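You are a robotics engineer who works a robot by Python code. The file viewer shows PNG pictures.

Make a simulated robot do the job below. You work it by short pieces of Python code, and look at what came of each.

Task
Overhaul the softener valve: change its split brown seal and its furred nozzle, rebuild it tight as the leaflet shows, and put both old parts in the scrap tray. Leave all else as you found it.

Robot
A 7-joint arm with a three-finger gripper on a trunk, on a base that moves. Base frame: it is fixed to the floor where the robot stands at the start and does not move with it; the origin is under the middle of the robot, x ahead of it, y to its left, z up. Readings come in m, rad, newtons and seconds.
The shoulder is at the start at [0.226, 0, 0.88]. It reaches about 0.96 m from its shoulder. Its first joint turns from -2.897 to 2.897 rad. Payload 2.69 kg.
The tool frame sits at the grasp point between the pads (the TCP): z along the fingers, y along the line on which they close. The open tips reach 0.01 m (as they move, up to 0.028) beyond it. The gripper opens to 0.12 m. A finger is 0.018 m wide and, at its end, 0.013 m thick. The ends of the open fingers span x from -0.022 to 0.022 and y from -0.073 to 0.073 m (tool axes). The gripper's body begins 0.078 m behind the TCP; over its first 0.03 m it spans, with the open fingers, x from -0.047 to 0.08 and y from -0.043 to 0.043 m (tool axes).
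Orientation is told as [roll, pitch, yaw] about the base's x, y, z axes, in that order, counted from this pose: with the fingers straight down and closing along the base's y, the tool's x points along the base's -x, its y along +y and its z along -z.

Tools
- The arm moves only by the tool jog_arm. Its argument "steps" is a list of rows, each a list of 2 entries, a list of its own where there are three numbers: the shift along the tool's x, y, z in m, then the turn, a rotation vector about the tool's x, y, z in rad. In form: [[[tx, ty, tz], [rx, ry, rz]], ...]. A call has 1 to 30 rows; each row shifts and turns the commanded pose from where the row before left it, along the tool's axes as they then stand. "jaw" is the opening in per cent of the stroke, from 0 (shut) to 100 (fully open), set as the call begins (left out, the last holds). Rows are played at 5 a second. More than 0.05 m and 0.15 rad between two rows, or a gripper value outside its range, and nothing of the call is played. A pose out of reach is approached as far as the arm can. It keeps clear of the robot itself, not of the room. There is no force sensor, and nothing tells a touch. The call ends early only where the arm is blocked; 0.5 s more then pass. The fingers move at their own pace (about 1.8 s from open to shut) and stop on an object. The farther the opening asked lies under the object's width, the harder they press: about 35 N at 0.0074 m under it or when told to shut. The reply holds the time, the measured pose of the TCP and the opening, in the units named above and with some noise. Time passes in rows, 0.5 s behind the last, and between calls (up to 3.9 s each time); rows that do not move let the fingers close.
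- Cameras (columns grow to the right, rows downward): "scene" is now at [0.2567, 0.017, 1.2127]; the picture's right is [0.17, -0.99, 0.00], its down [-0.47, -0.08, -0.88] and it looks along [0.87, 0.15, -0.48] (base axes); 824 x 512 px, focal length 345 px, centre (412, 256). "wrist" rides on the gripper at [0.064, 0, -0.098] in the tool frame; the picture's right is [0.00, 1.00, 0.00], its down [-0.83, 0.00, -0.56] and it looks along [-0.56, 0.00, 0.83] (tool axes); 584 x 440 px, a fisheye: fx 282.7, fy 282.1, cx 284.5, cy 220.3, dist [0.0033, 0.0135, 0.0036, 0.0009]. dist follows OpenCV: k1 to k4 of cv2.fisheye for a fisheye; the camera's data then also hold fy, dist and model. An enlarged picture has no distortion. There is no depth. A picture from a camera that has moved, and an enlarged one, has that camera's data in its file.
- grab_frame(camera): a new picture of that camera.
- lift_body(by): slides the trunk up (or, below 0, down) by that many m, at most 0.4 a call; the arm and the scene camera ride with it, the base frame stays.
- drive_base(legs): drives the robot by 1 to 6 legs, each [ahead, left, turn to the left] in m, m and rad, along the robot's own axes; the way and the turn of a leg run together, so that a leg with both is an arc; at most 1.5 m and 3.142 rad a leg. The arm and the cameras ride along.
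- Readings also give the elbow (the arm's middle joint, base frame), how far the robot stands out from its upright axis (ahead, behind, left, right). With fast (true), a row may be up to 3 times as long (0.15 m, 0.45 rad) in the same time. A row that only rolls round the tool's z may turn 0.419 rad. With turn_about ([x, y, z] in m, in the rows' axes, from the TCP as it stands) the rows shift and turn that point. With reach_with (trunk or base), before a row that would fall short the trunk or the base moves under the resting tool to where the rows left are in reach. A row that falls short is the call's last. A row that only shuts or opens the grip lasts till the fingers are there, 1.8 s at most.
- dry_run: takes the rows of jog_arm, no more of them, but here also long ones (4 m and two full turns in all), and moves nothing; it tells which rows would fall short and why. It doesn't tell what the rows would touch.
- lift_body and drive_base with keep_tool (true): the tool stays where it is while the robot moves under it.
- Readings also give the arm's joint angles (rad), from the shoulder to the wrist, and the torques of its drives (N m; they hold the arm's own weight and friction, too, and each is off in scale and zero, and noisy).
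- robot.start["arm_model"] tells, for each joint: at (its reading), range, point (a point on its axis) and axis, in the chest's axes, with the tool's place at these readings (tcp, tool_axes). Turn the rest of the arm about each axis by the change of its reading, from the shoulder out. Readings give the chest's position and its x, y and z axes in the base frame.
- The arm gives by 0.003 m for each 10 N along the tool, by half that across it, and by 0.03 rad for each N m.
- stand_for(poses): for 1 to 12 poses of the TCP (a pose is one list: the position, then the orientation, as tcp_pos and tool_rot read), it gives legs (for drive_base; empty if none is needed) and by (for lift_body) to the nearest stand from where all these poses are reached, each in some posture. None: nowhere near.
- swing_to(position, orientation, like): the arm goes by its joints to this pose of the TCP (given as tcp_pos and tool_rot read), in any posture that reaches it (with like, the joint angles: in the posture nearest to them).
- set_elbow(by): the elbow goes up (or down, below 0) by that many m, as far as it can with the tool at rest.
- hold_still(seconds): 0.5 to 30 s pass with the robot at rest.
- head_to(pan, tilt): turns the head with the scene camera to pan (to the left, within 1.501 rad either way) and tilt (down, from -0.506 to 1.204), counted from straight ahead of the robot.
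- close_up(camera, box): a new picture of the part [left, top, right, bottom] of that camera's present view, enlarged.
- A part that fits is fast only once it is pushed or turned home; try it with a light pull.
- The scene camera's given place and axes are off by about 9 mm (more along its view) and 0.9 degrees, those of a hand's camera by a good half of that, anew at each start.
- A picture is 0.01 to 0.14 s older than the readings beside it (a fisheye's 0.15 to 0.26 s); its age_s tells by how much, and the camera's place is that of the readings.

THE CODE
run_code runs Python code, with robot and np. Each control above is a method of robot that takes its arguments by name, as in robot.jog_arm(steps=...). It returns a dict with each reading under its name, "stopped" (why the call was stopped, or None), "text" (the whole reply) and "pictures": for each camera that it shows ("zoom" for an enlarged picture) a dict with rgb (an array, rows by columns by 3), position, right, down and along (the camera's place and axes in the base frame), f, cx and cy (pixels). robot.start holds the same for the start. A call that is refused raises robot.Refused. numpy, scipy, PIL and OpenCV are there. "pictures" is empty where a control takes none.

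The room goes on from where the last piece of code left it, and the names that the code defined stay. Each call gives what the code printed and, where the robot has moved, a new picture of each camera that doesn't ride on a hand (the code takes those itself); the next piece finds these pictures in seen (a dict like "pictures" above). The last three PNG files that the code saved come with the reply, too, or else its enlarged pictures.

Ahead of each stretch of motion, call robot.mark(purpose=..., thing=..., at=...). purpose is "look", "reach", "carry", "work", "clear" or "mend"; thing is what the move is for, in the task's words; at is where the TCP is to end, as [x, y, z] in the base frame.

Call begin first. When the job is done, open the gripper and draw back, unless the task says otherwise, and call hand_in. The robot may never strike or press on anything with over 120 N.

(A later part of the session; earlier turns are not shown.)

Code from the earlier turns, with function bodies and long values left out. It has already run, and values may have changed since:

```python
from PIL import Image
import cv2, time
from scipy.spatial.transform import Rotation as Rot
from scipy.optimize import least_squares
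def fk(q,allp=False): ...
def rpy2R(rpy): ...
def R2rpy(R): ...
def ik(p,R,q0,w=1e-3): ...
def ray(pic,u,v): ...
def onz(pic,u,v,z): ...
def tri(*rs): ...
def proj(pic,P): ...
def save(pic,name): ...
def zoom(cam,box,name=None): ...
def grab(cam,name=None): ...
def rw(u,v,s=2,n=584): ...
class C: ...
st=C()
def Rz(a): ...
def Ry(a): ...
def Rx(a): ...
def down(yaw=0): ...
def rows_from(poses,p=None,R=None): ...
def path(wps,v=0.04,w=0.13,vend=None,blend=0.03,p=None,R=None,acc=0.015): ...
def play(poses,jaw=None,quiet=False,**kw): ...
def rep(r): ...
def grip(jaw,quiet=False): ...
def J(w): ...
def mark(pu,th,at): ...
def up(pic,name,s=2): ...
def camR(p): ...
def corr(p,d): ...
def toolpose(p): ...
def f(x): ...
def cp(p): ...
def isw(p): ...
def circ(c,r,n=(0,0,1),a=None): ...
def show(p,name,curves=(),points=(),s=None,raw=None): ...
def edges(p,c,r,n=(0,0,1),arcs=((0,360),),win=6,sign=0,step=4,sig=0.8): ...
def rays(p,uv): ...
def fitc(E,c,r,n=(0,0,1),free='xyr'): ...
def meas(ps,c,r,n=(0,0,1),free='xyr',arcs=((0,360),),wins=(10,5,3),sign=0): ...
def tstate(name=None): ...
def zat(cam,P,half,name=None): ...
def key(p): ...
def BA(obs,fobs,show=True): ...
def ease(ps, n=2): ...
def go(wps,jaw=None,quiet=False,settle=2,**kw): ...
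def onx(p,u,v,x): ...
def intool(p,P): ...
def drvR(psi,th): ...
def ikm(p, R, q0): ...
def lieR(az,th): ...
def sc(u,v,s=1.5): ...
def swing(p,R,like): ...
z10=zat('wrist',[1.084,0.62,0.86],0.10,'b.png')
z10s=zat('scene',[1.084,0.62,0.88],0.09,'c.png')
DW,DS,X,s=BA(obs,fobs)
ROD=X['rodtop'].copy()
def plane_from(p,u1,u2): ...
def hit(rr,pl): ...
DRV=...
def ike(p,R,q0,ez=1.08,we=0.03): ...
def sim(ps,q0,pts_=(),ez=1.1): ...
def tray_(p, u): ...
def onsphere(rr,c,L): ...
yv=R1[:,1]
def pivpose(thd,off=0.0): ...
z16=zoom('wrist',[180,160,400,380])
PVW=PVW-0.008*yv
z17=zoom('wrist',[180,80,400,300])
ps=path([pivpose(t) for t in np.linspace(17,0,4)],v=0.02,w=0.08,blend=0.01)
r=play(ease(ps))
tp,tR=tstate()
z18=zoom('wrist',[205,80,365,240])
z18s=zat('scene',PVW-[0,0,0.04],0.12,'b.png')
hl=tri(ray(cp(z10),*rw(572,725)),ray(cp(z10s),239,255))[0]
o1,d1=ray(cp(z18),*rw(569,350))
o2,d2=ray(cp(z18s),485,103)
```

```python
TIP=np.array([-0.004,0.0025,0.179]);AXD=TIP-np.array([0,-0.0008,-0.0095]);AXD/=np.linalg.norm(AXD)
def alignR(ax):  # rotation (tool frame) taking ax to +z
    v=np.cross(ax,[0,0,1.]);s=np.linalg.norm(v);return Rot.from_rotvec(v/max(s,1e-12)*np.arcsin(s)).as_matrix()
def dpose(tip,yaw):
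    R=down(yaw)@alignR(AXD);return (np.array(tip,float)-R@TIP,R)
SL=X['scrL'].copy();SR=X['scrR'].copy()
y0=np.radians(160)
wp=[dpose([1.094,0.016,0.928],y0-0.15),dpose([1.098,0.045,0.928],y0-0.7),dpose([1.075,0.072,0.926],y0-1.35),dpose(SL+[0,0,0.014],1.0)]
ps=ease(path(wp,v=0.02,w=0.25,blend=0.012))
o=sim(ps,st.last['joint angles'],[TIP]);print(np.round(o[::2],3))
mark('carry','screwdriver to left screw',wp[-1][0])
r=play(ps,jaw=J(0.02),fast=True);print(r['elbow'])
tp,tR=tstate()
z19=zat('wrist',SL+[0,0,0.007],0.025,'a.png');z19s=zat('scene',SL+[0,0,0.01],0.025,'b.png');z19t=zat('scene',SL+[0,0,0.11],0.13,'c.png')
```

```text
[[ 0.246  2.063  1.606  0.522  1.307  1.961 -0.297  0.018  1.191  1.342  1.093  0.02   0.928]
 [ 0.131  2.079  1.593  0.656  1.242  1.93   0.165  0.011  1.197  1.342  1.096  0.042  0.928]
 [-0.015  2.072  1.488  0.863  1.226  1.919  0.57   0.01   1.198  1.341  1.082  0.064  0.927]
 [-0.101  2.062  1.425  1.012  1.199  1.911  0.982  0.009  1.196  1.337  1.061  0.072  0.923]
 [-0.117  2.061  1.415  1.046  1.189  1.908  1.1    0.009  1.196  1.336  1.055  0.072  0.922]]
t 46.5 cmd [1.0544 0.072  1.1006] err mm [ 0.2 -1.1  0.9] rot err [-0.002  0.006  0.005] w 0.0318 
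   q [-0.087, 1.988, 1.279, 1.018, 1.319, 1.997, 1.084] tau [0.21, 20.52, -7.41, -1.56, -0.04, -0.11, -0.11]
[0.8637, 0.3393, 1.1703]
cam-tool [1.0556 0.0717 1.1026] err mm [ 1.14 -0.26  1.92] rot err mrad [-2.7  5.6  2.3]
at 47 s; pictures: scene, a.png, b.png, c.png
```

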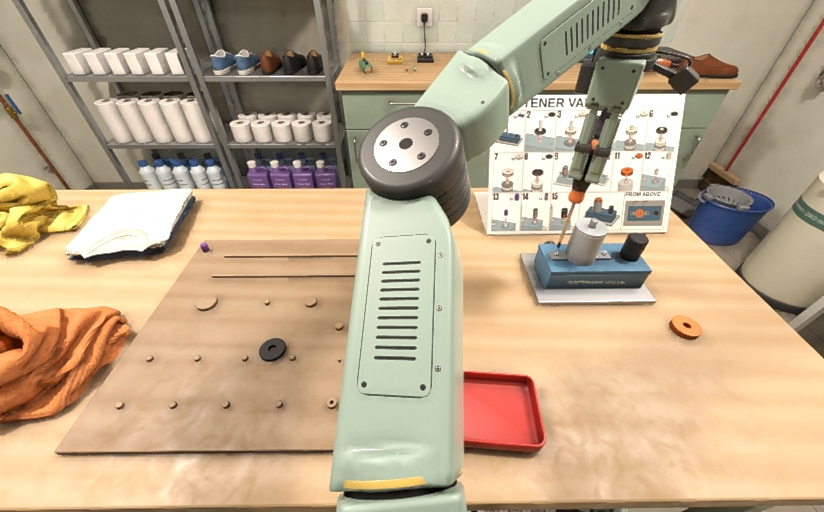

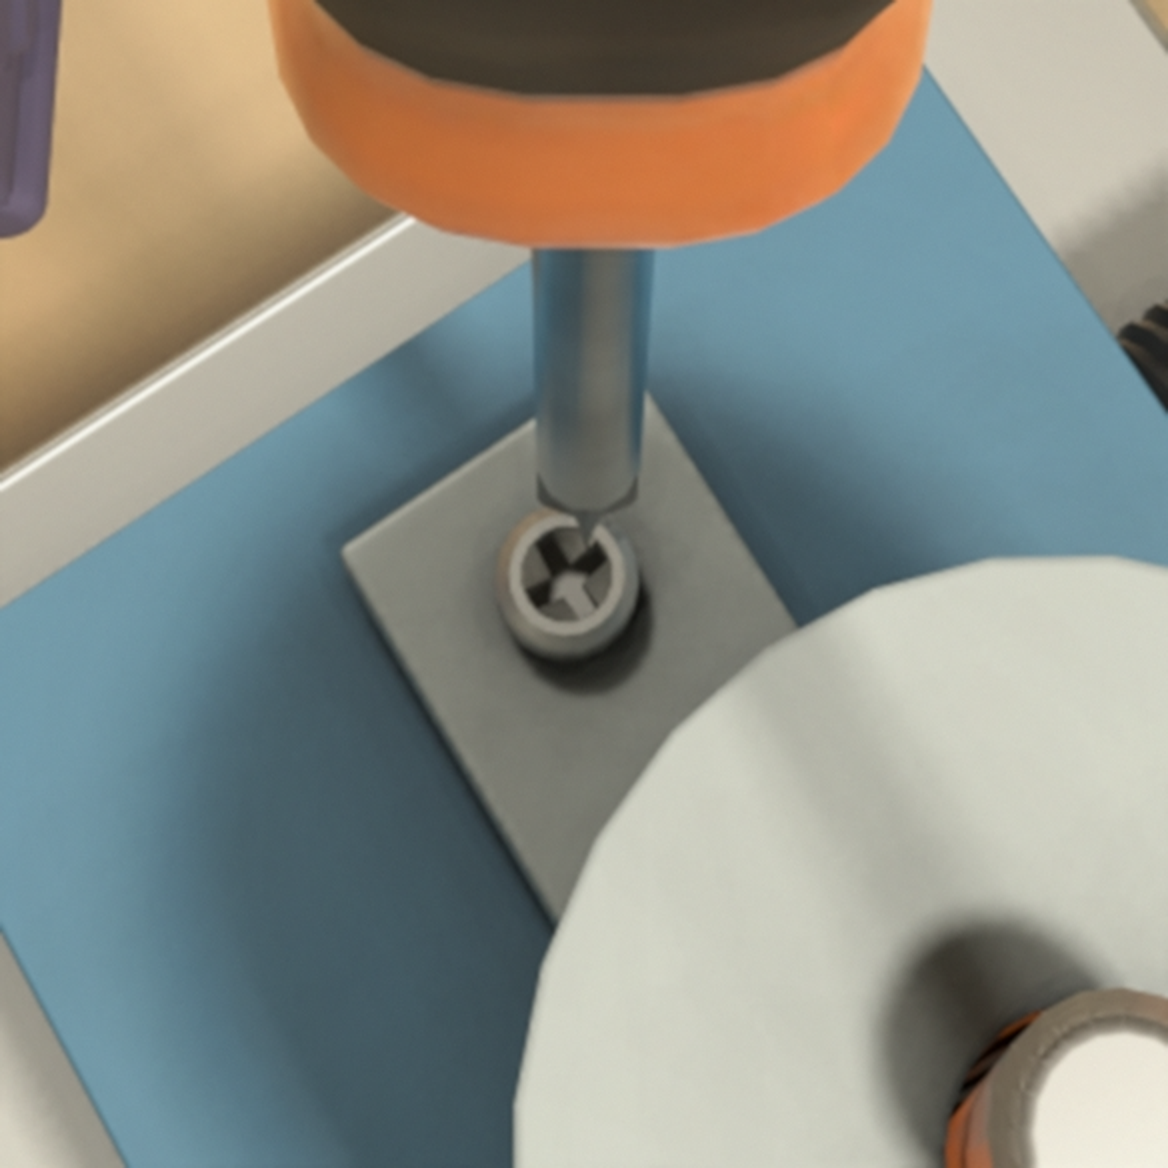

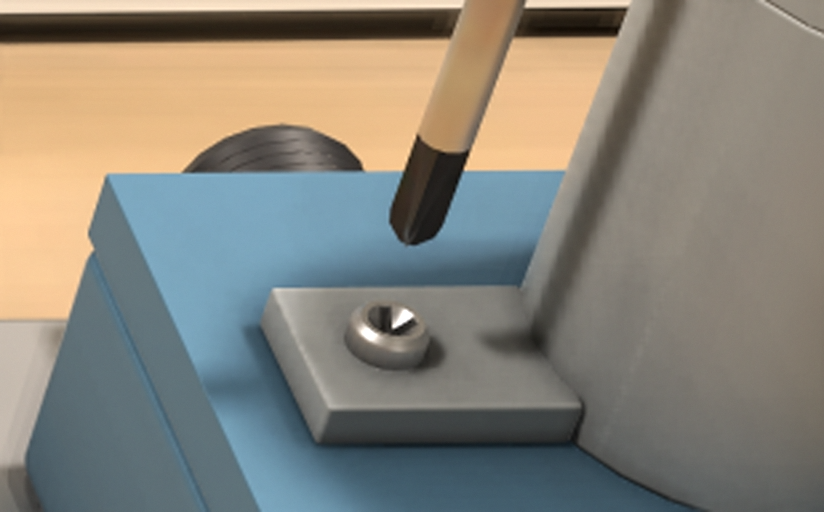

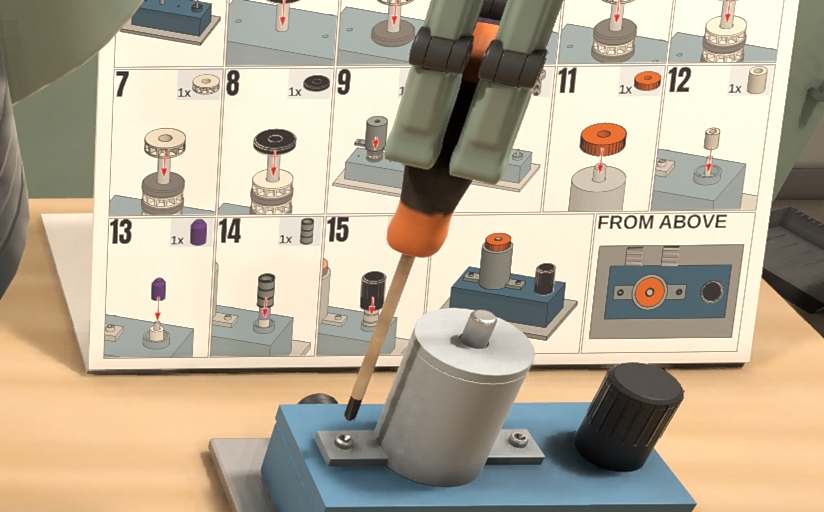

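```python
def reg(p,pairs,st_=0.001,sr=0.002):
    """correct a picture's pose from known points; returns a picture dict (still to be used with cp)"""
    def f(d):
        q=cp(corr(p,d));return np.r_[np.concatenate([proj(q,P)[0]-uv for P,uv in pairs])/(p['f']*0.0006),d[:3]/st_,d[3:]/sr]
    s=least_squares(f,np.zeros(6),x_scale=1e-3);return corr(p,s.x)
w=reg(z19,[(X['scrL'],rw(567,574)),(X['earLF'],rw(342,552)),(X['earLB'],rw(646,390))])
s_=reg(z19s,[(X['scrL'],(390,319)),(X['earLF'],(328,408)),(X['earLB'],(273,288)),(X['bodyBL'],(107,174))])
tw,e=tri(ray(cp(w),*rw(588,512)),ray(cp(s_),409,244));print(tw-SL,e)
tp,tR=toolpose(w);print(tp-st.p,Rot.from_matrix(tR@st.R.T).as_rotvec());print('TIP',tR.T@(tw-tp),'in cmd frame',st.R.T@(tw-st.p))
# axis from planes
p1=plane_from(w,rw(588,500),rw(594,250));s2=reg(z19t,[(X['scrL'],(344.5,439)),(X['bodyBL'],(279,405)),(X['rodtop'],(482,316))])
p2=plane_from(s2,(351,419),(407,257));ax=np.cross(p1[1],p2[1]);ax*=-np.sign(ax[2])/np.linalg.norm(ax);print('axis world',ax,'tool',tR.T@ax,AXD)
# cross direction of the screw
c0=onz(cp(w),*rw(567,574),SL[2])
for u in [(545,541),(600,553),(590,612),(530,597)]:
    d=onz(cp(w),*rw(*u),SL[2])-c0;print(np.degrees(np.arctan2(d[1],d[0])),np.linalg.norm(d))
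for u in [(587,545),(540,503),(637,500)]:
    d=onz(cp(w),*rw(*u),tw[2]+0.003)-onz(cp(w),*rw(588,501),tw[2]+0.003);print('fin',np.degrees(np.arctan2(d[1],d[0])),np.linalg.norm(d))
```

```text
[0.0017 0.001  0.011 ] [0.0005 0.0005]
[ 0.0015 -0.0006  0.0029] [-0.0023  0.0043  0.005 ]
TIP [-0.0064  0.0029  0.1849] in cmd frame [-0.0059  0.0017  0.182 ]
axis world [-0.0096 -0.0106 -0.9999] tool [-0.0114  0.0176  0.9998] [-0.0212  0.0175  0.9996]
92.9143676732706 0.002447338569907628
-1.206080545799429 0.0024423539860871655
-89.62317275840465 0.0027129429746463552
178.19823738968435 0.002707136475086199
fin -123.4975334899944 0.0025536080239148763
fin 149.81796436693978 0.002923839377661126
fin -31.347792243939303 0.0029855010139665074
at 47 s; pictures: none, as the robot has not moved
```

```python
TIP=np.array([-0.0062,0.0022,0.182]);AXD=np.array([-0.013,0.0176,1.0]);AXD/=np.linalg.norm(AXD)
def dpath(tip0,yaw0,tip1,yaw1,w=0.3,v=0.004):
    n=int(max(1,np.ceil(abs(yaw1-yaw0)/w),np.ceil(np.linalg.norm(np.array(tip1)-tip0)/v)))
    n+=1 if n>2 else 0
    u=np.linspace(0,1,n+1)
    if n>2:
        wts=np.ones(n);wts[0]=wts[-1]=0.5;u=np.r_[0,np.cumsum(wts)]/wts.sum()
    return [dpose(np.array(tip0)*(1-t)+np.array(tip1)*t,yaw0*(1-t)+yaw1*t) for t in u[1:]]
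D=C();D.tip=SL+[0,0,0.011];D.yaw=1.0
def dmove(tip=None,yaw=None,w=0.3,v=0.004,settle=2,quiet=False):
    tip=D.tip if tip is None else np.array(tip,float);yaw=D.yaw if yaw is None else yaw
    ps=ease(dpath(D.tip,D.yaw,tip,yaw,w,v),settle);r=play(ps,fast=True,quiet=quiet);D.tip=tip.copy();D.yaw=yaw;return r
def look2(P,name='a.png',half=0.016):
    a=zat('wrist',P,half*1.4);b=zat('scene',P,half)
    A=cv2.resize(a['rgb'][::-1,::-1],(768,768),interpolation=cv2.INTER_CUBIC);B=cv2.resize(b['rgb'][:,156:668],(768,768),interpolation=cv2.INTER_CUBIC)
    Image.fromarray(np.hstack([A,B])).save(name);return a,b
def uw(u,v): return (583.5-(u+0.5)*584/768,583.5-(v+0.5)*584/768)
def us(u,v): return (156+(u-768+0.5)/1.5-0.5,(v+0.5)/1.5-0.5)
r=dmove(SL+[-0.0005,0,0.003],0.0)
tstate()
a,b=look2(SL+[0,0,0.003])
```

```text
t 48.2 cmd [1.0507 0.0728 1.0927] err mm [ 1.1 -1.  -1.9] rot err [ 0.004 -0.002 -0.001] w 0.0318 
   q [-0.093, 1.96, 1.258, 1.051, 1.34, 2.012, 2.061] tau [0.05, 20.27, -8.11, -1.66, -0.16, -0.01, -0.08]
cam-tool [1.0512 0.0718 1.0911] err mm [ 0.42 -0.99 -1.54] rot err mrad [ 3.7 -0.4  0. ]
at 48 s; pictures: scene, a.png
```

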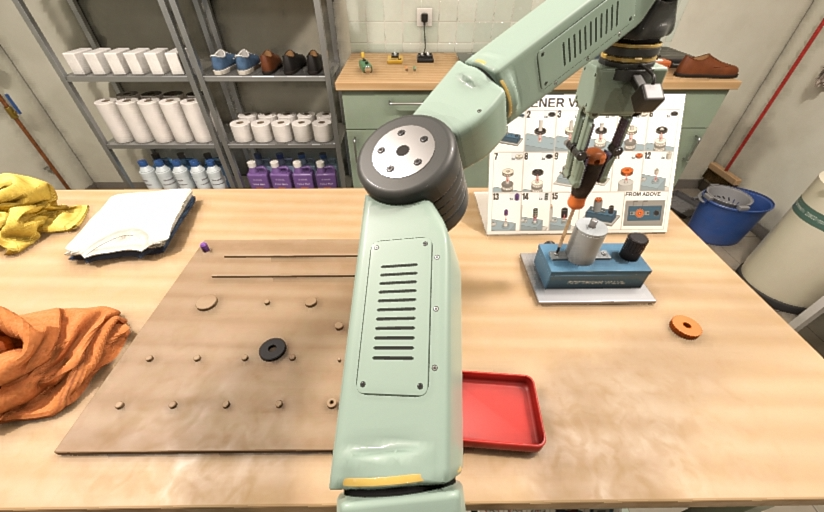

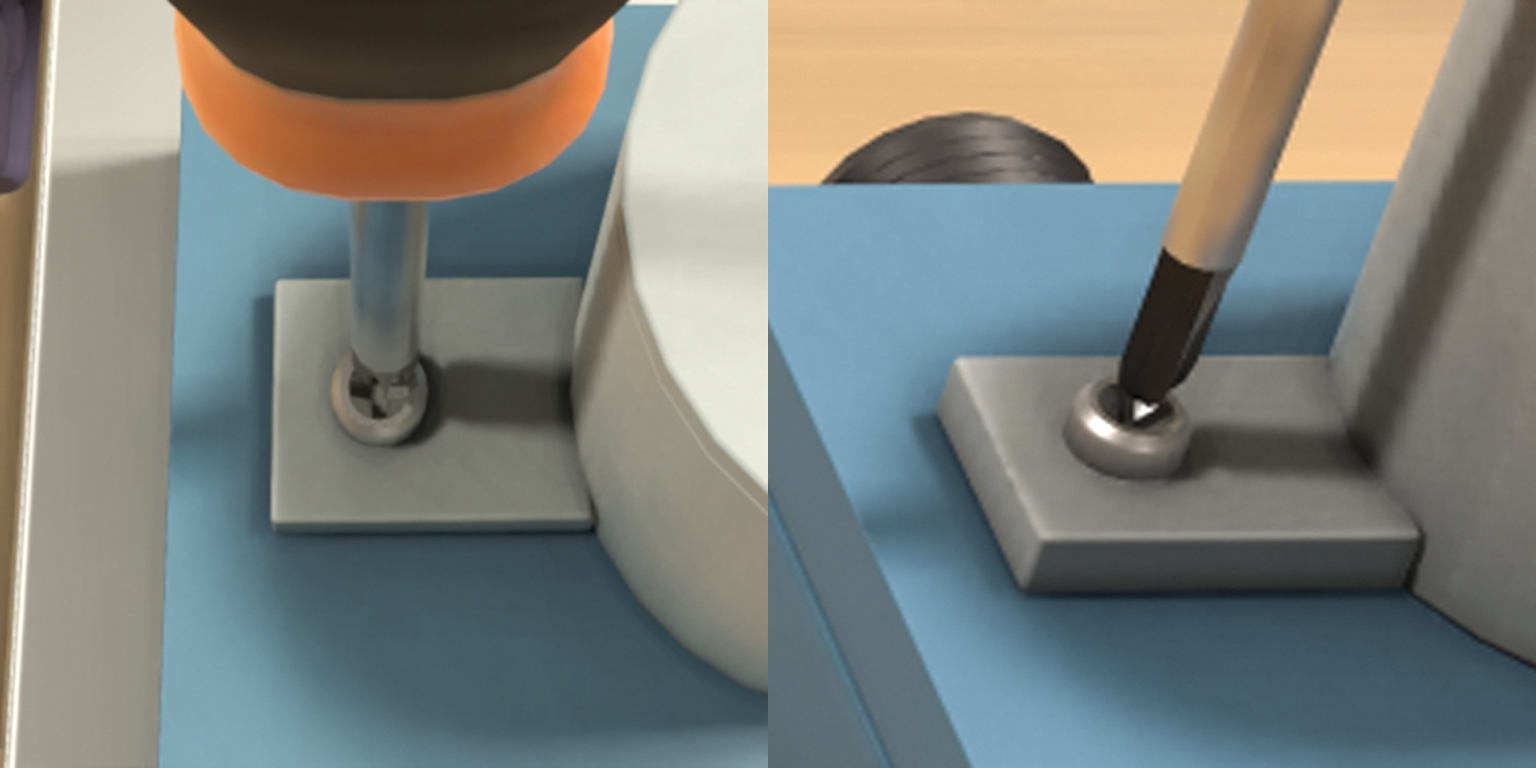

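```python
mark('work','left screw',dpose(SL,0)[0])
r=dmove(SL+[-0.0011,0.0005,-0.003],v=0.002,settle=1)
tstate()
a,b=look2(SL+[0,0,0.003],'a.png')
print(robot.dry_run(steps=rows_from(dpath(D.tip,0,D.tip,4.8)))['text'])
r=dmove(yaw=0.8,w=0.2)
tstate()
a,b=look2(SL+[0,0,0.003],'b.png')
```

```text
t 49.5 cmd [1.0501 0.0733 1.0867] err mm [0.2 0.4 2.3] rot err [-0.    -0.001  0.003] w 0.0318 
   q [-0.101, 1.953, 1.257, 1.066, 1.339, 2.005, 2.054] tau [0.02, 20.28, -6.79, -1.1, 0.02, 0.25, -0.03]
cam-tool [1.0503 0.0724 1.0893] err mm [ 0.2  -0.95  2.65] rot err mrad [-1.8 -0.1  3.1]
every row is in reach
t 51.1 cmd [1.0506 0.0703 1.0867] err mm [ 0.7 -0.5  1.1] rot err [0.002 0.    0.003] w 0.0318 
   q [-0.108, 1.986, 1.311, 1.072, 1.297, 1.963, 1.258] tau [0.59, 19.16, -6.68, -1.52, -0.21, -0.02, -0.03]
cam-tool [1.0514 0.0677 1.0879] err mm [ 0.81 -2.58  1.25] rot err mrad [ 2.4 -0.2  5.2]
at 51 s; pictures: scene, a.png, b.png
```

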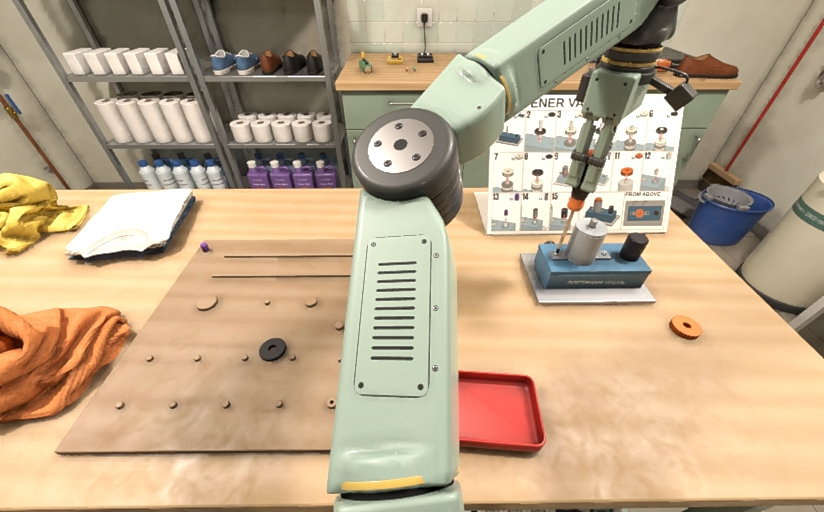

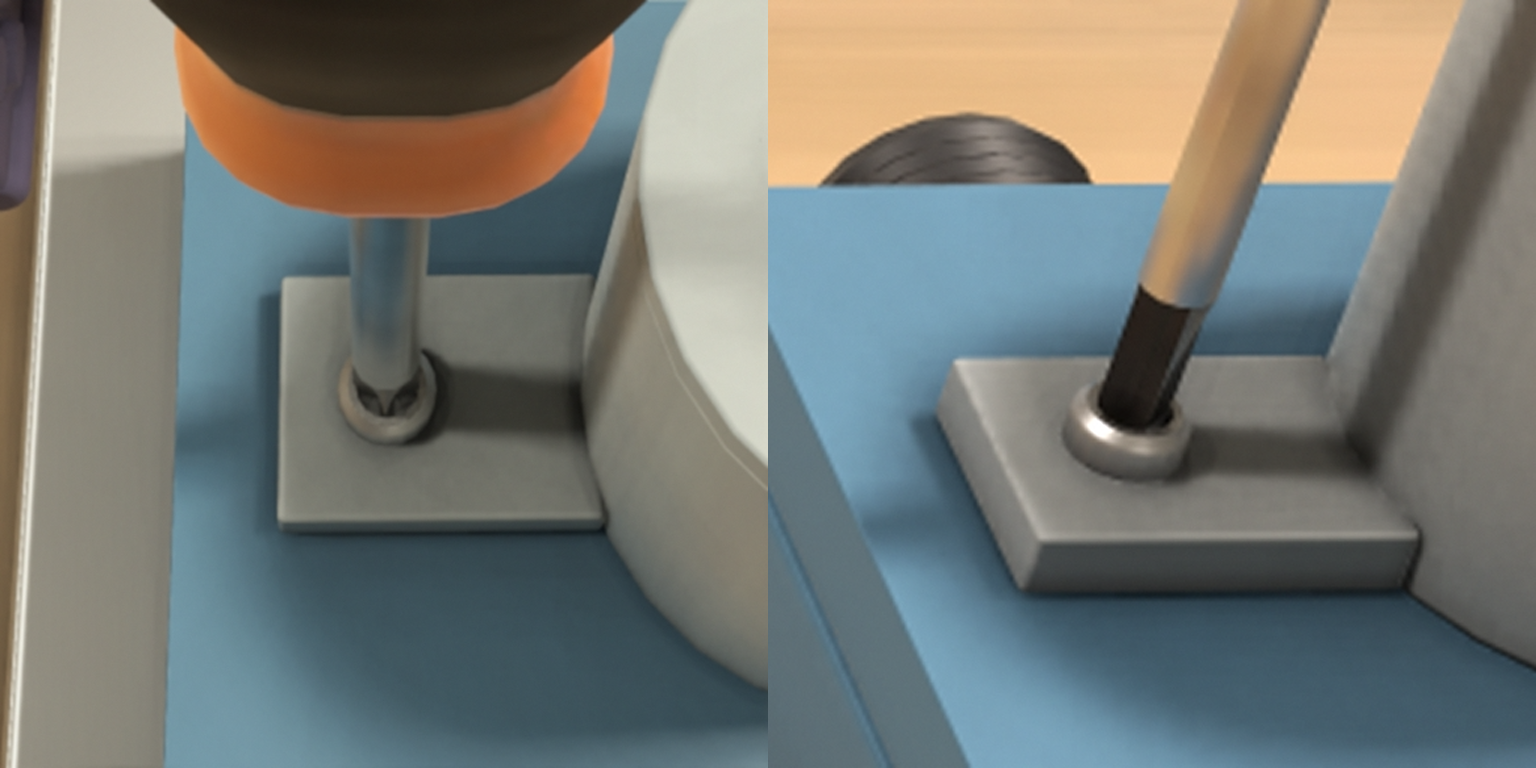

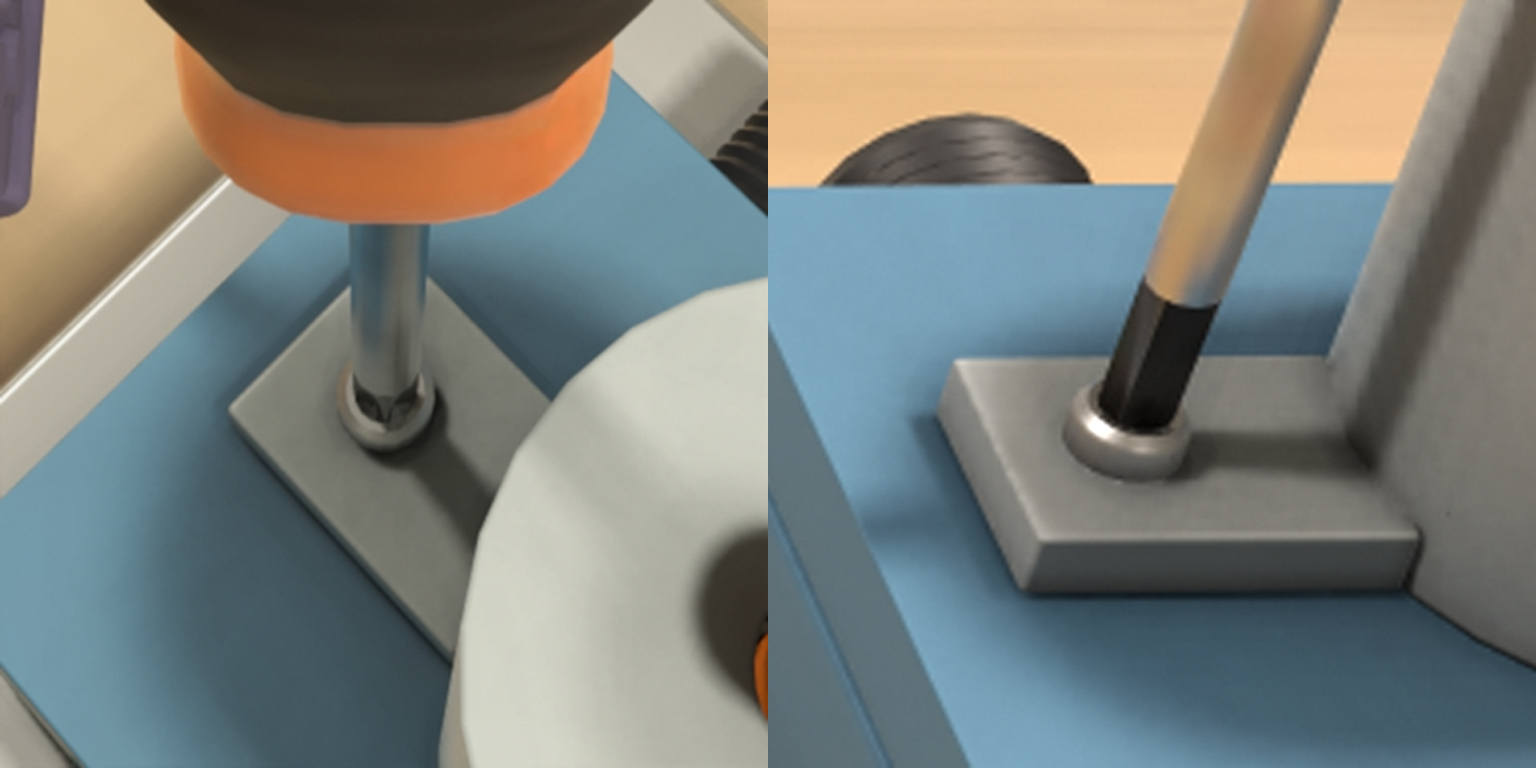

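```python
b0=b
r=dmove(D.tip+[0,0,0.0003],yaw=1.5*np.pi,w=0.3)
tstate()
a,b=look2(SL+[0,0,0.003],'a.png')
```

```text
t 54.8 cmd [1.055  0.0762 1.087 ] err mm [-0.4 -1.2  1.1] rot err [0.    0.    0.001] w 0.0318 
   q [-0.105, 2.131, 1.578, 1.026, 1.066, 1.864, -2.566] tau [-0.13, 18.38, -5.95, -3.46, -0.16, 0.06, -0.03]
cam-tool [1.0551 0.0757 1.0889] err mm [ 0.16 -0.46  1.92] rot err mrad [ 0.2 -0.8  3. ]
at 55 s; pictures: scene, a.png
```

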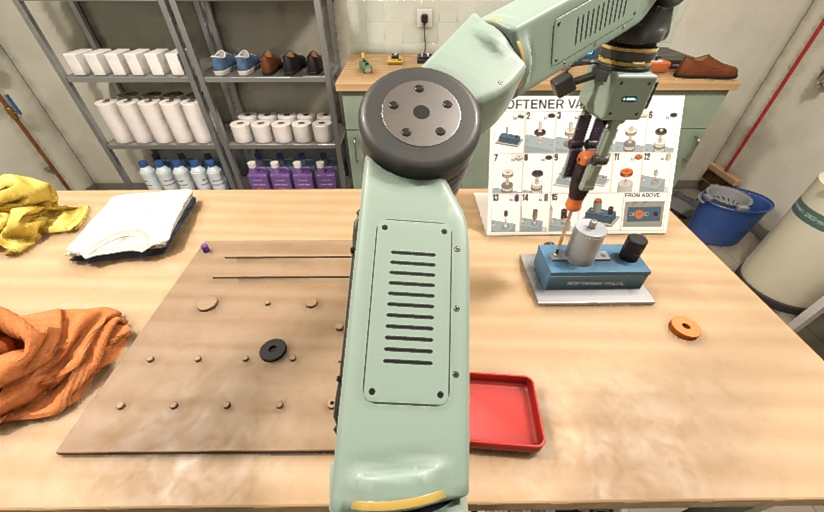

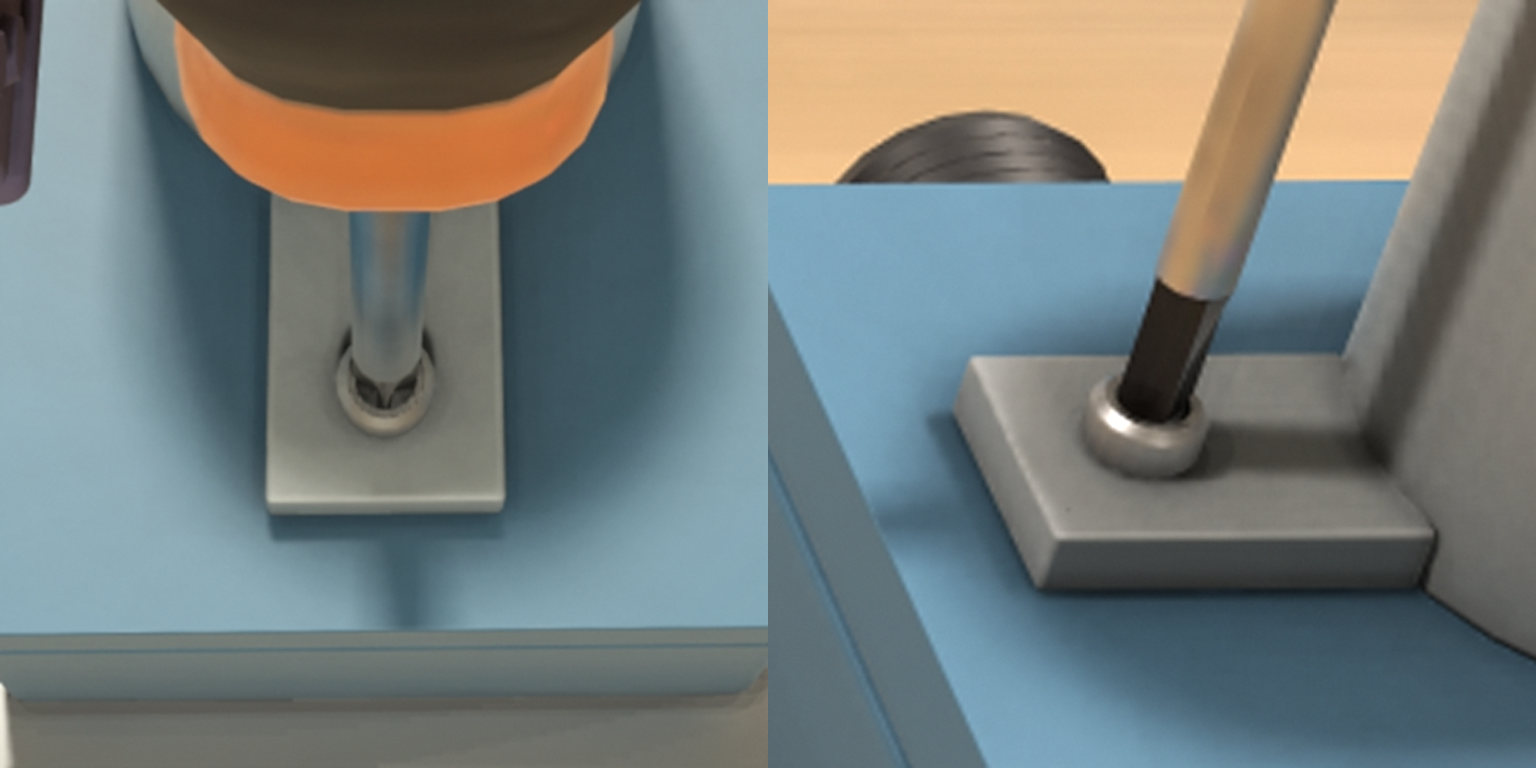

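```python
def headpic(S):
    z=zat('scene',S+[0,0,0.002],0.016);return z
def rect(z,S,n=240,res=0.00012):
    # resample a scene picture on a plane through S facing the camera, with world z up
    q=cp(z);v=S-q['position'];v[2]=0;v/=np.linalg.norm(v);e=np.array([v[1],-v[0],0])
    g=(np.arange(n)-n/2)*res;U,V=np.meshgrid(g,-g*1.3)
    P=S+U[...,None]*e+V[...,None]*np.array([0,0,1.]);uv=proj(q,P.reshape(-1,3)).reshape(n,n,2).astype(np.float32)
    return cv2.remap(z['rgb'],uv[...,0],uv[...,1],cv2.INTER_CUBIC)
def strip(ims,name):
    out=[]
    for im in ims:
        im=cv2.resize(im,None,fx=1.5,fy=1.5,interpolation=cv2.INTER_CUBIC).copy()
        for k in range(-8,13,2):
            y=int(round((120-k*0.001/(0.00012*1.3))*1.5));cv2.line(im,(0,y),(14 if k else 40,y),(255,0,0),1)
        out.append(im)
    Image.fromarray(np.hstack(out)).save(name)
PITCH=0.0007
def cycle(sign,y0,y1,lift=0.007):
    """lift out, wind back to y0, reseat, turn to y1"""
    seat=D.tip.copy();upv=seat+[0,0,lift]
    ps=[dpose(seat+[0,0,lift*0.55],D.yaw),dpose(upv,D.yaw)]+dpath(upv,D.yaw,upv,y0,w=0.43)+[dpose(seat+[0,0,lift*0.5],y0),dpose(seat+[0,0,lift*0.2],y0),dpose(seat,y0)]
    play(ps,fast=True,quiet=True);D.yaw=y0
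    return dmove(seat+[0,0,(y1-y0)/(2*np.pi)*PITCH],y1,w=0.36,settle=1)
HL=[rect(b0,SL),rect(b,SL)]
D.tip=D.tip+[0,0,0.0002]
r=cycle(1,0,1.5*np.pi);HL.append(rect(headpic(SL),SL))
r=cycle(1,0,1.5*np.pi);HL.append(rect(headpic(SL),SL))
strip(HL,'a.png')
```

```text
t 61.9 cmd [1.055  0.0762 1.0877] err mm [-0.2  0.8  1.7] rot err [-0.003 -0.005 -0.   ] w 0.0318 
   q [-0.112, 2.131, 1.569, 1.035, 1.07, 1.864, -2.569] tau [0.46, 18.4, -6.11, -3.78, 0.07, 0.48, -0.01]
t 68.8 cmd [1.055  0.0762 1.0882] err mm [-0.1  1.1  1.8] rot err [-0.007 -0.004 -0.   ] w 0.0318 
   q [-0.119, 2.133, 1.571, 1.042, 1.065, 1.855, -2.569] tau [1.29, 16.63, -5.49, -2.86, -0.42, 0.48, 0.04]
at 69 s; pictures: scene, a.png
```

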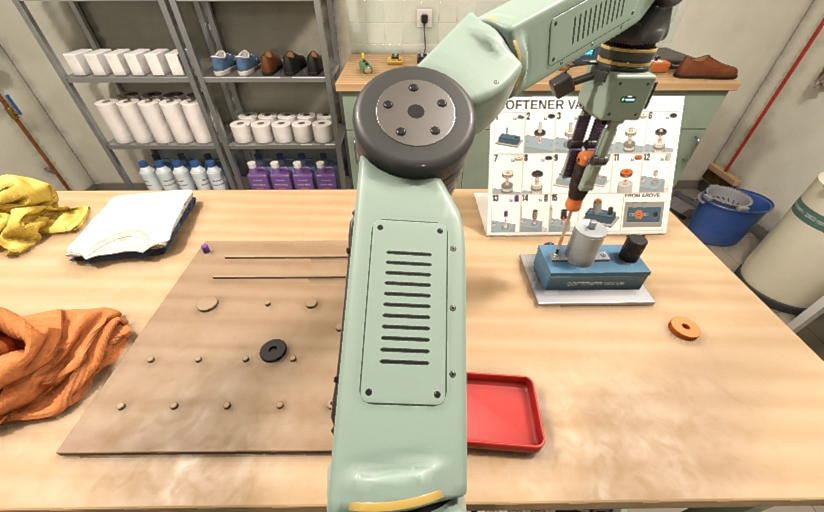

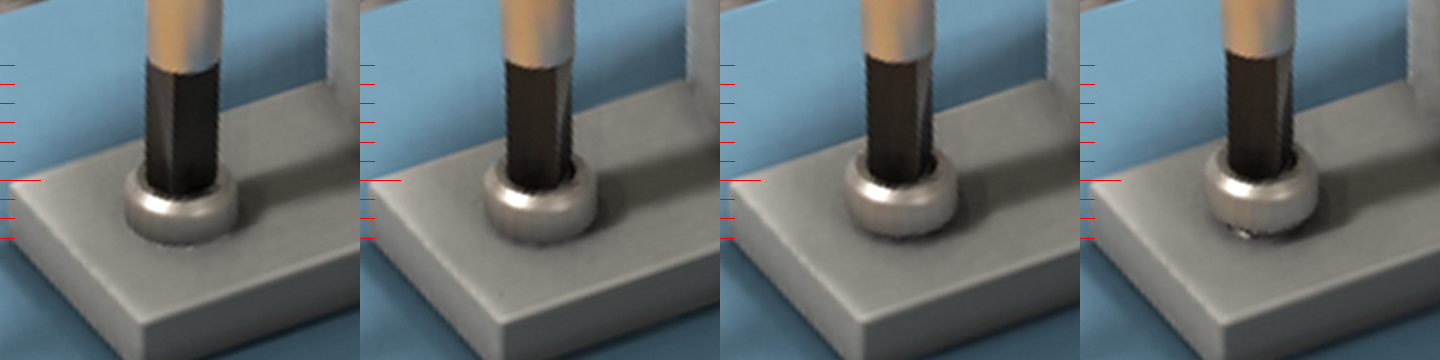

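```python
def match(ref,im,box,dy=(-70,8),dx=8):
    x0,y0,x1,y1=box;T=cv2.cvtColor(ref,cv2.COLOR_RGB2GRAY)[y0:y1,x0:x1].astype(np.float32)
    G=cv2.cvtColor(im,cv2.COLOR_RGB2GRAY).astype(np.float32);G=np.pad(G,80,mode='edge')
    S=G[80+y0+dy[0]:80+y1+dy[1],80+x0-dx:80+x1+dx];M=cv2.matchTemplate(S,T,cv2.TM_CCOEFF_NORMED);i,j=np.unravel_index(M.argmax(),M.shape)
    s=0
    if 0<i<M.shape[0]-1: s=0.5*(M[i-1,j]-M[i+1,j])/(M[i-1,j]-2*M[i,j]+M[i+1,j])
    return -(i+s+dy[0])*0.12*1.3,(j-dx)*0.12,M.max()
def rise(ref,im,earbox=(70,195,125,235)):
    e=match(ref,im,earbox,dy=(-12,12));h=match(ref,im,(86,130,156,150));return round(h[0]-e[0],2),round(h[1]-e[1],2),round(h[2],2),round(e[2],2)
print([rise(HL[0],h) for h in HL])
def liftout(lift=0.007):
    D.seat=D.tip.copy();D.tip=D.seat+[0,0,lift]
    play([dpose(D.seat+[0,0,lift*f],D.yaw) for f in (0.55,0.95,1.0)],fast=True,quiet=True)
def windseat(y0):
    upv=D.tip;lift=upv[2]-D.seat[2]
    ps=dpath(upv,D.yaw,upv,y0,w=0.43)+[dpose(D.seat+[0,0,lift*f],y0) for f in (0.5,0.2,0)]
    play(ps,fast=True,quiet=True);D.yaw=y0;D.tip=D.seat.copy()
def stroke(y1,dz=None,quiet=True):
    dz=(y1-D.yaw)/(2*np.pi)*PITCH if dz is None else dz
    return dmove(D.tip+[0,0,dz],y1,w=0.36,settle=0,quiet=quiet)
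liftout();im=rect(headpic(SL),SL);HL.append(im);last=rise(HL[0],im);print(last);nL=3
while nL<7 and abs(last[0]-0.52*nL)<0.3:
    windseat(0);stroke(1.5*np.pi);nL+=1;liftout();im=rect(headpic(SL),SL);HL.append(im);last=rise(HL[0],im);print(nL,last)
strip(HL[-4:],'a.png');rep(st.last)
```

```text
[(np.float64(0.0), np.float64(0.0), np.float32(1.0), np.float32(1.0)), (np.float64(0.59), np.float64(-0.12), np.float32(0.99), np.float32(1.0)), (np.float64(1.11), np.float64(0.0), np.float32(0.99), np.float32(1.0)), (np.float64(1.81), np.float64(-0.12), np.float32(0.99), np.float32(1.0))]
(np.float64(1.83), np.float64(-0.12), np.float32(0.98), np.float32(1.0))
4 (np.float64(2.47), np.float64(0.0), np.float32(0.97), np.float32(1.0))
t 77.0 cmd [1.055  0.0762 1.0957] err mm [-1.5  1.1 -1.9] rot err [ 0.005 -0.002 -0.001] w 0.0318 
   q [-0.105, 2.15, 1.593, 1.023, 1.049, 1.868, -2.557] tau [0.43, 19.78, -6.89, -4.85, -0.07, 0.14, 0.01]
at 77 s; pictures: scene, a.png
```

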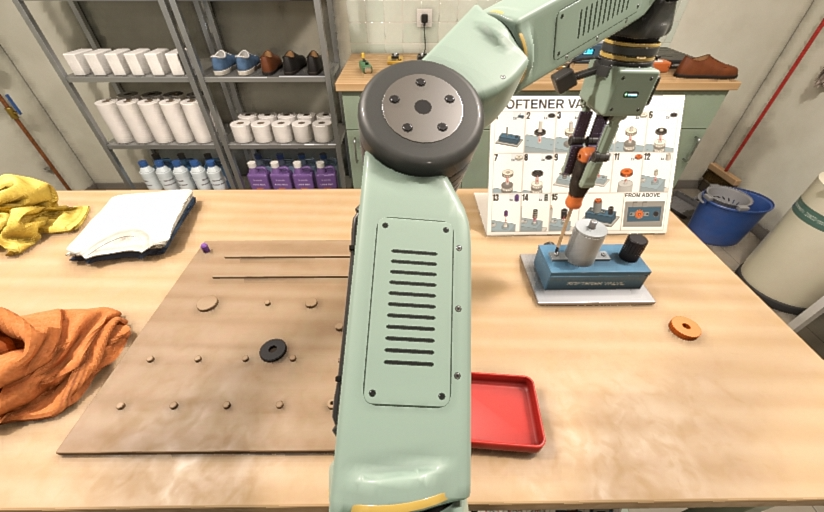

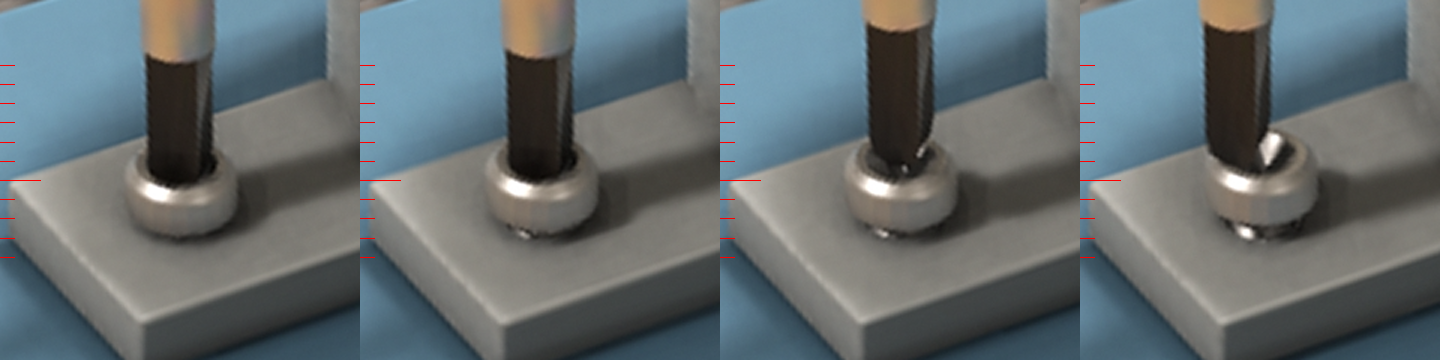

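```python
PITCH=0.0008
def toolview(p,z=0.182,c=(-0.006,0.002),n=300,res=0.0001):
    tp,tR=toolpose(p);g=(np.arange(n)-n/2)*res;U,V=np.meshgrid(-g,g)
    P=np.stack([c[0]+V,c[1]+U,0*U+z],-1).reshape(-1,3)@tR.T+tp
    uv=proj(cp(p),P).reshape(n,n,2).astype(np.float32);return cv2.remap(p['rgb'],uv[...,0],uv[...,1],cv2.INTER_CUBIC)
a2=zat('wrist',SL+[0,0,0.003],0.022)
ims=[toolview(z19),toolview(a),toolview(a2)]
for im in ims: cv2.drawMarker(im,(150,150),(255,0,0),cv2.MARKER_CROSS,10,1)
Image.fromarray(cv2.resize(np.hstack(ims),None,fx=1.6,fy=1.6,interpolation=cv2.INTER_CUBIC)).save('a.png')
for p_,R_,r_ in st.log[-9:]:
    e=np.array(r_['tcp_pos'])+rpy2R(r_['tool_rot'])@TIP-(p_+R_@TIP);print(np.round(e*1e3,1),r_['joint angles'][6],r_['chest position'])
```

```text
[-0.4 -1.2  1.1] -2.566 [0.4391, 0.3454, 1.02]
[-1.  -0.6  1.1] 2.046 [0.4396, 0.3451, 1.0191]
[0.7 0.3 1.7] -2.569 [0.4392, 0.3448, 1.018]
[ 0.1 -0.4  1.7] 2.042 [0.4391, 0.3447, 1.0185]
[ 0.6 -0.1  1.8] -2.569 [0.4393, 0.3442, 1.0202]
[-1.3  0.1 -0.2] -2.562 [0.4396, 0.3441, 1.0201]
[ 0.5 -0.3  1.5] 2.047 [0.4389, 0.3444, 1.0181]
[-0.  -1.2  2.2] -2.557 [0.4392, 0.3446, 1.0201]
[-1.2  2.1 -2. ] -2.557 [0.4394, 0.3447, 1.02]
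at 77 s; pictures: a.png
```

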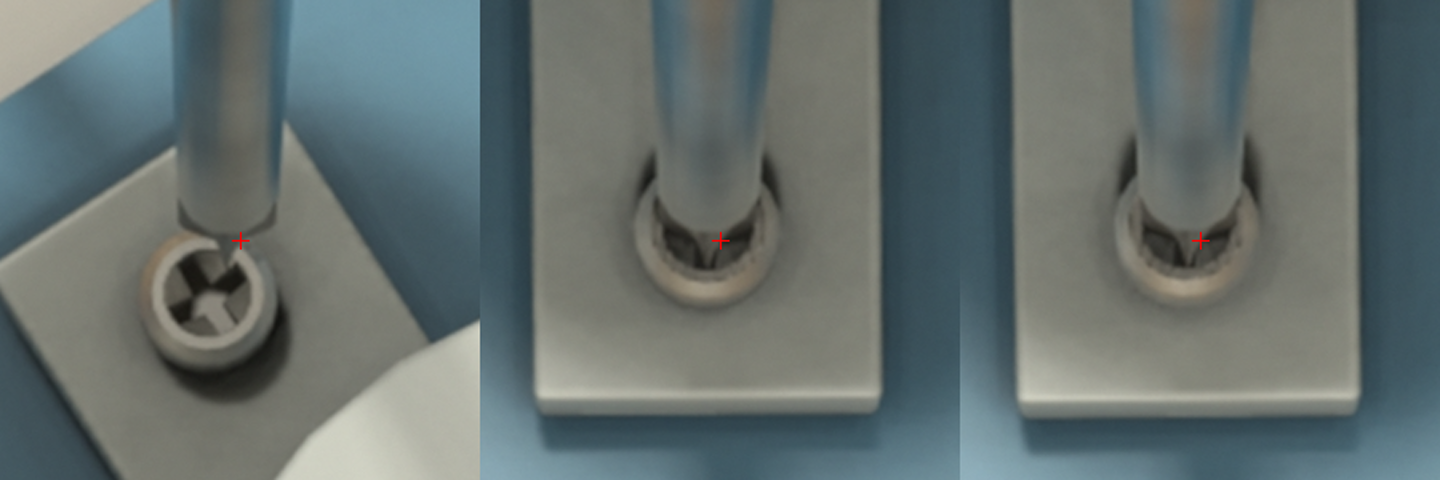

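```python
D.seat=D.seat+[0,0,0.0003]
def liftout(lift=0.008):
    D.seat=D.tip.copy();D.tip=D.seat+[0,0,lift]
    play([dpose(D.seat+[0,0,lift*f],D.yaw) for f in (0.5,0.9,1.0)],fast=True,quiet=True)
while nL<8:
    windseat(0);stroke(1.5*np.pi);nL+=1;im0=rect(headpic(SL),SL);liftout();im=rect(headpic(SL),SL);HL+=[im0,im];last=rise(HL[0],im);print(nL,rise(HL[0],im0),last)
    if abs(last[0]-0.61*nL)>0.25: break
strip(HL[-4:],'a.png');rep(st.last)
```

```text
5 (np.float64(2.88), np.float64(0.0), np.float32(0.97), np.float32(1.0)) (np.float64(2.79), np.float64(0.0), np.float32(0.85), np.float32(1.0))
t 84.5 cmd [1.055  0.0762 1.0976] err mm [-2.6  1.  -4.3] rot err [0.004 0.004 0.002] w 0.0318 
   q [-0.099, 2.143, 1.581, 1.011, 1.056, 1.881, -2.557] tau [0.0, 20.7, -7.18, -4.04, -0.09, 0.02, -0.03]
at 85 s; pictures: scene, a.png
```

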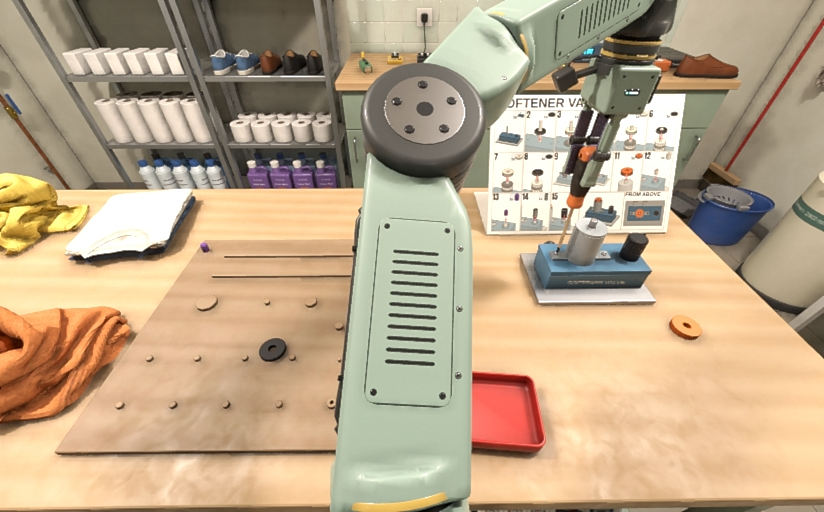

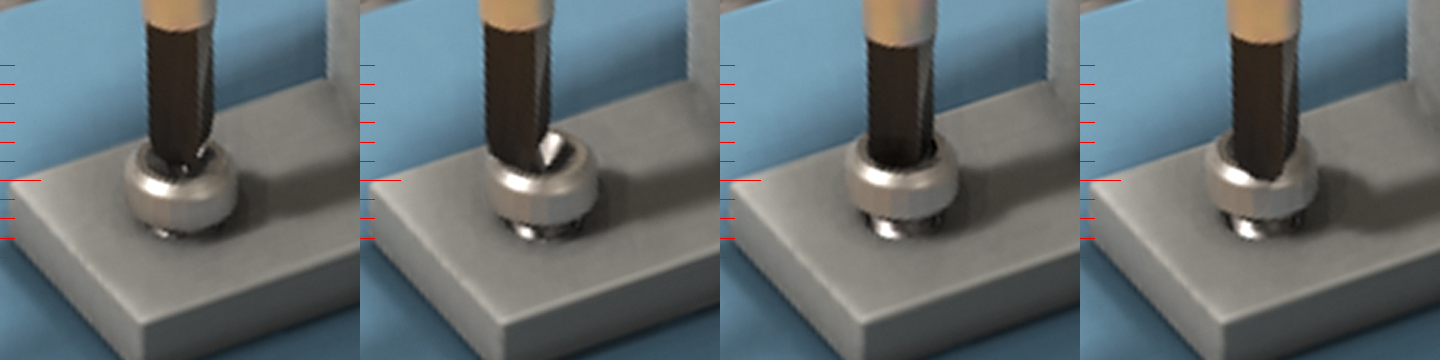

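```python
windseat(0);im00=rect(headpic(SL),SL);r=stroke(np.pi,dz=0.0002,quiet=False);nL+=1;im0=rect(headpic(SL),SL);HL+=[im00,im0];print(nL,rise(HL[0],im00),rise(HL[0],im0))
strip(HL[-4:],'a.png')
a,b=look2(SL+[0,0,0.003],'b.png')
```

```text
t 90.3 cmd [1.0578 0.0713 1.0898] err mm [-1.1 -0.1  1.3] rot err [-0.01  -0.008 -0.003] w 0.0318 
   q [-0.106, 2.122, 1.539, 1.04, 1.117, 1.862, -1.005] tau [-0.58, 14.88, -4.53, -1.92, -0.11, 0.52, -0.14]
6 (np.float64(3.01), np.float64(-0.12), np.float32(0.97), np.float32(1.0)) (np.float64(2.79), np.float64(0.24), np.float32(0.98), np.float32(1.0))
at 90 s; pictures: scene, a.png, b.png
```

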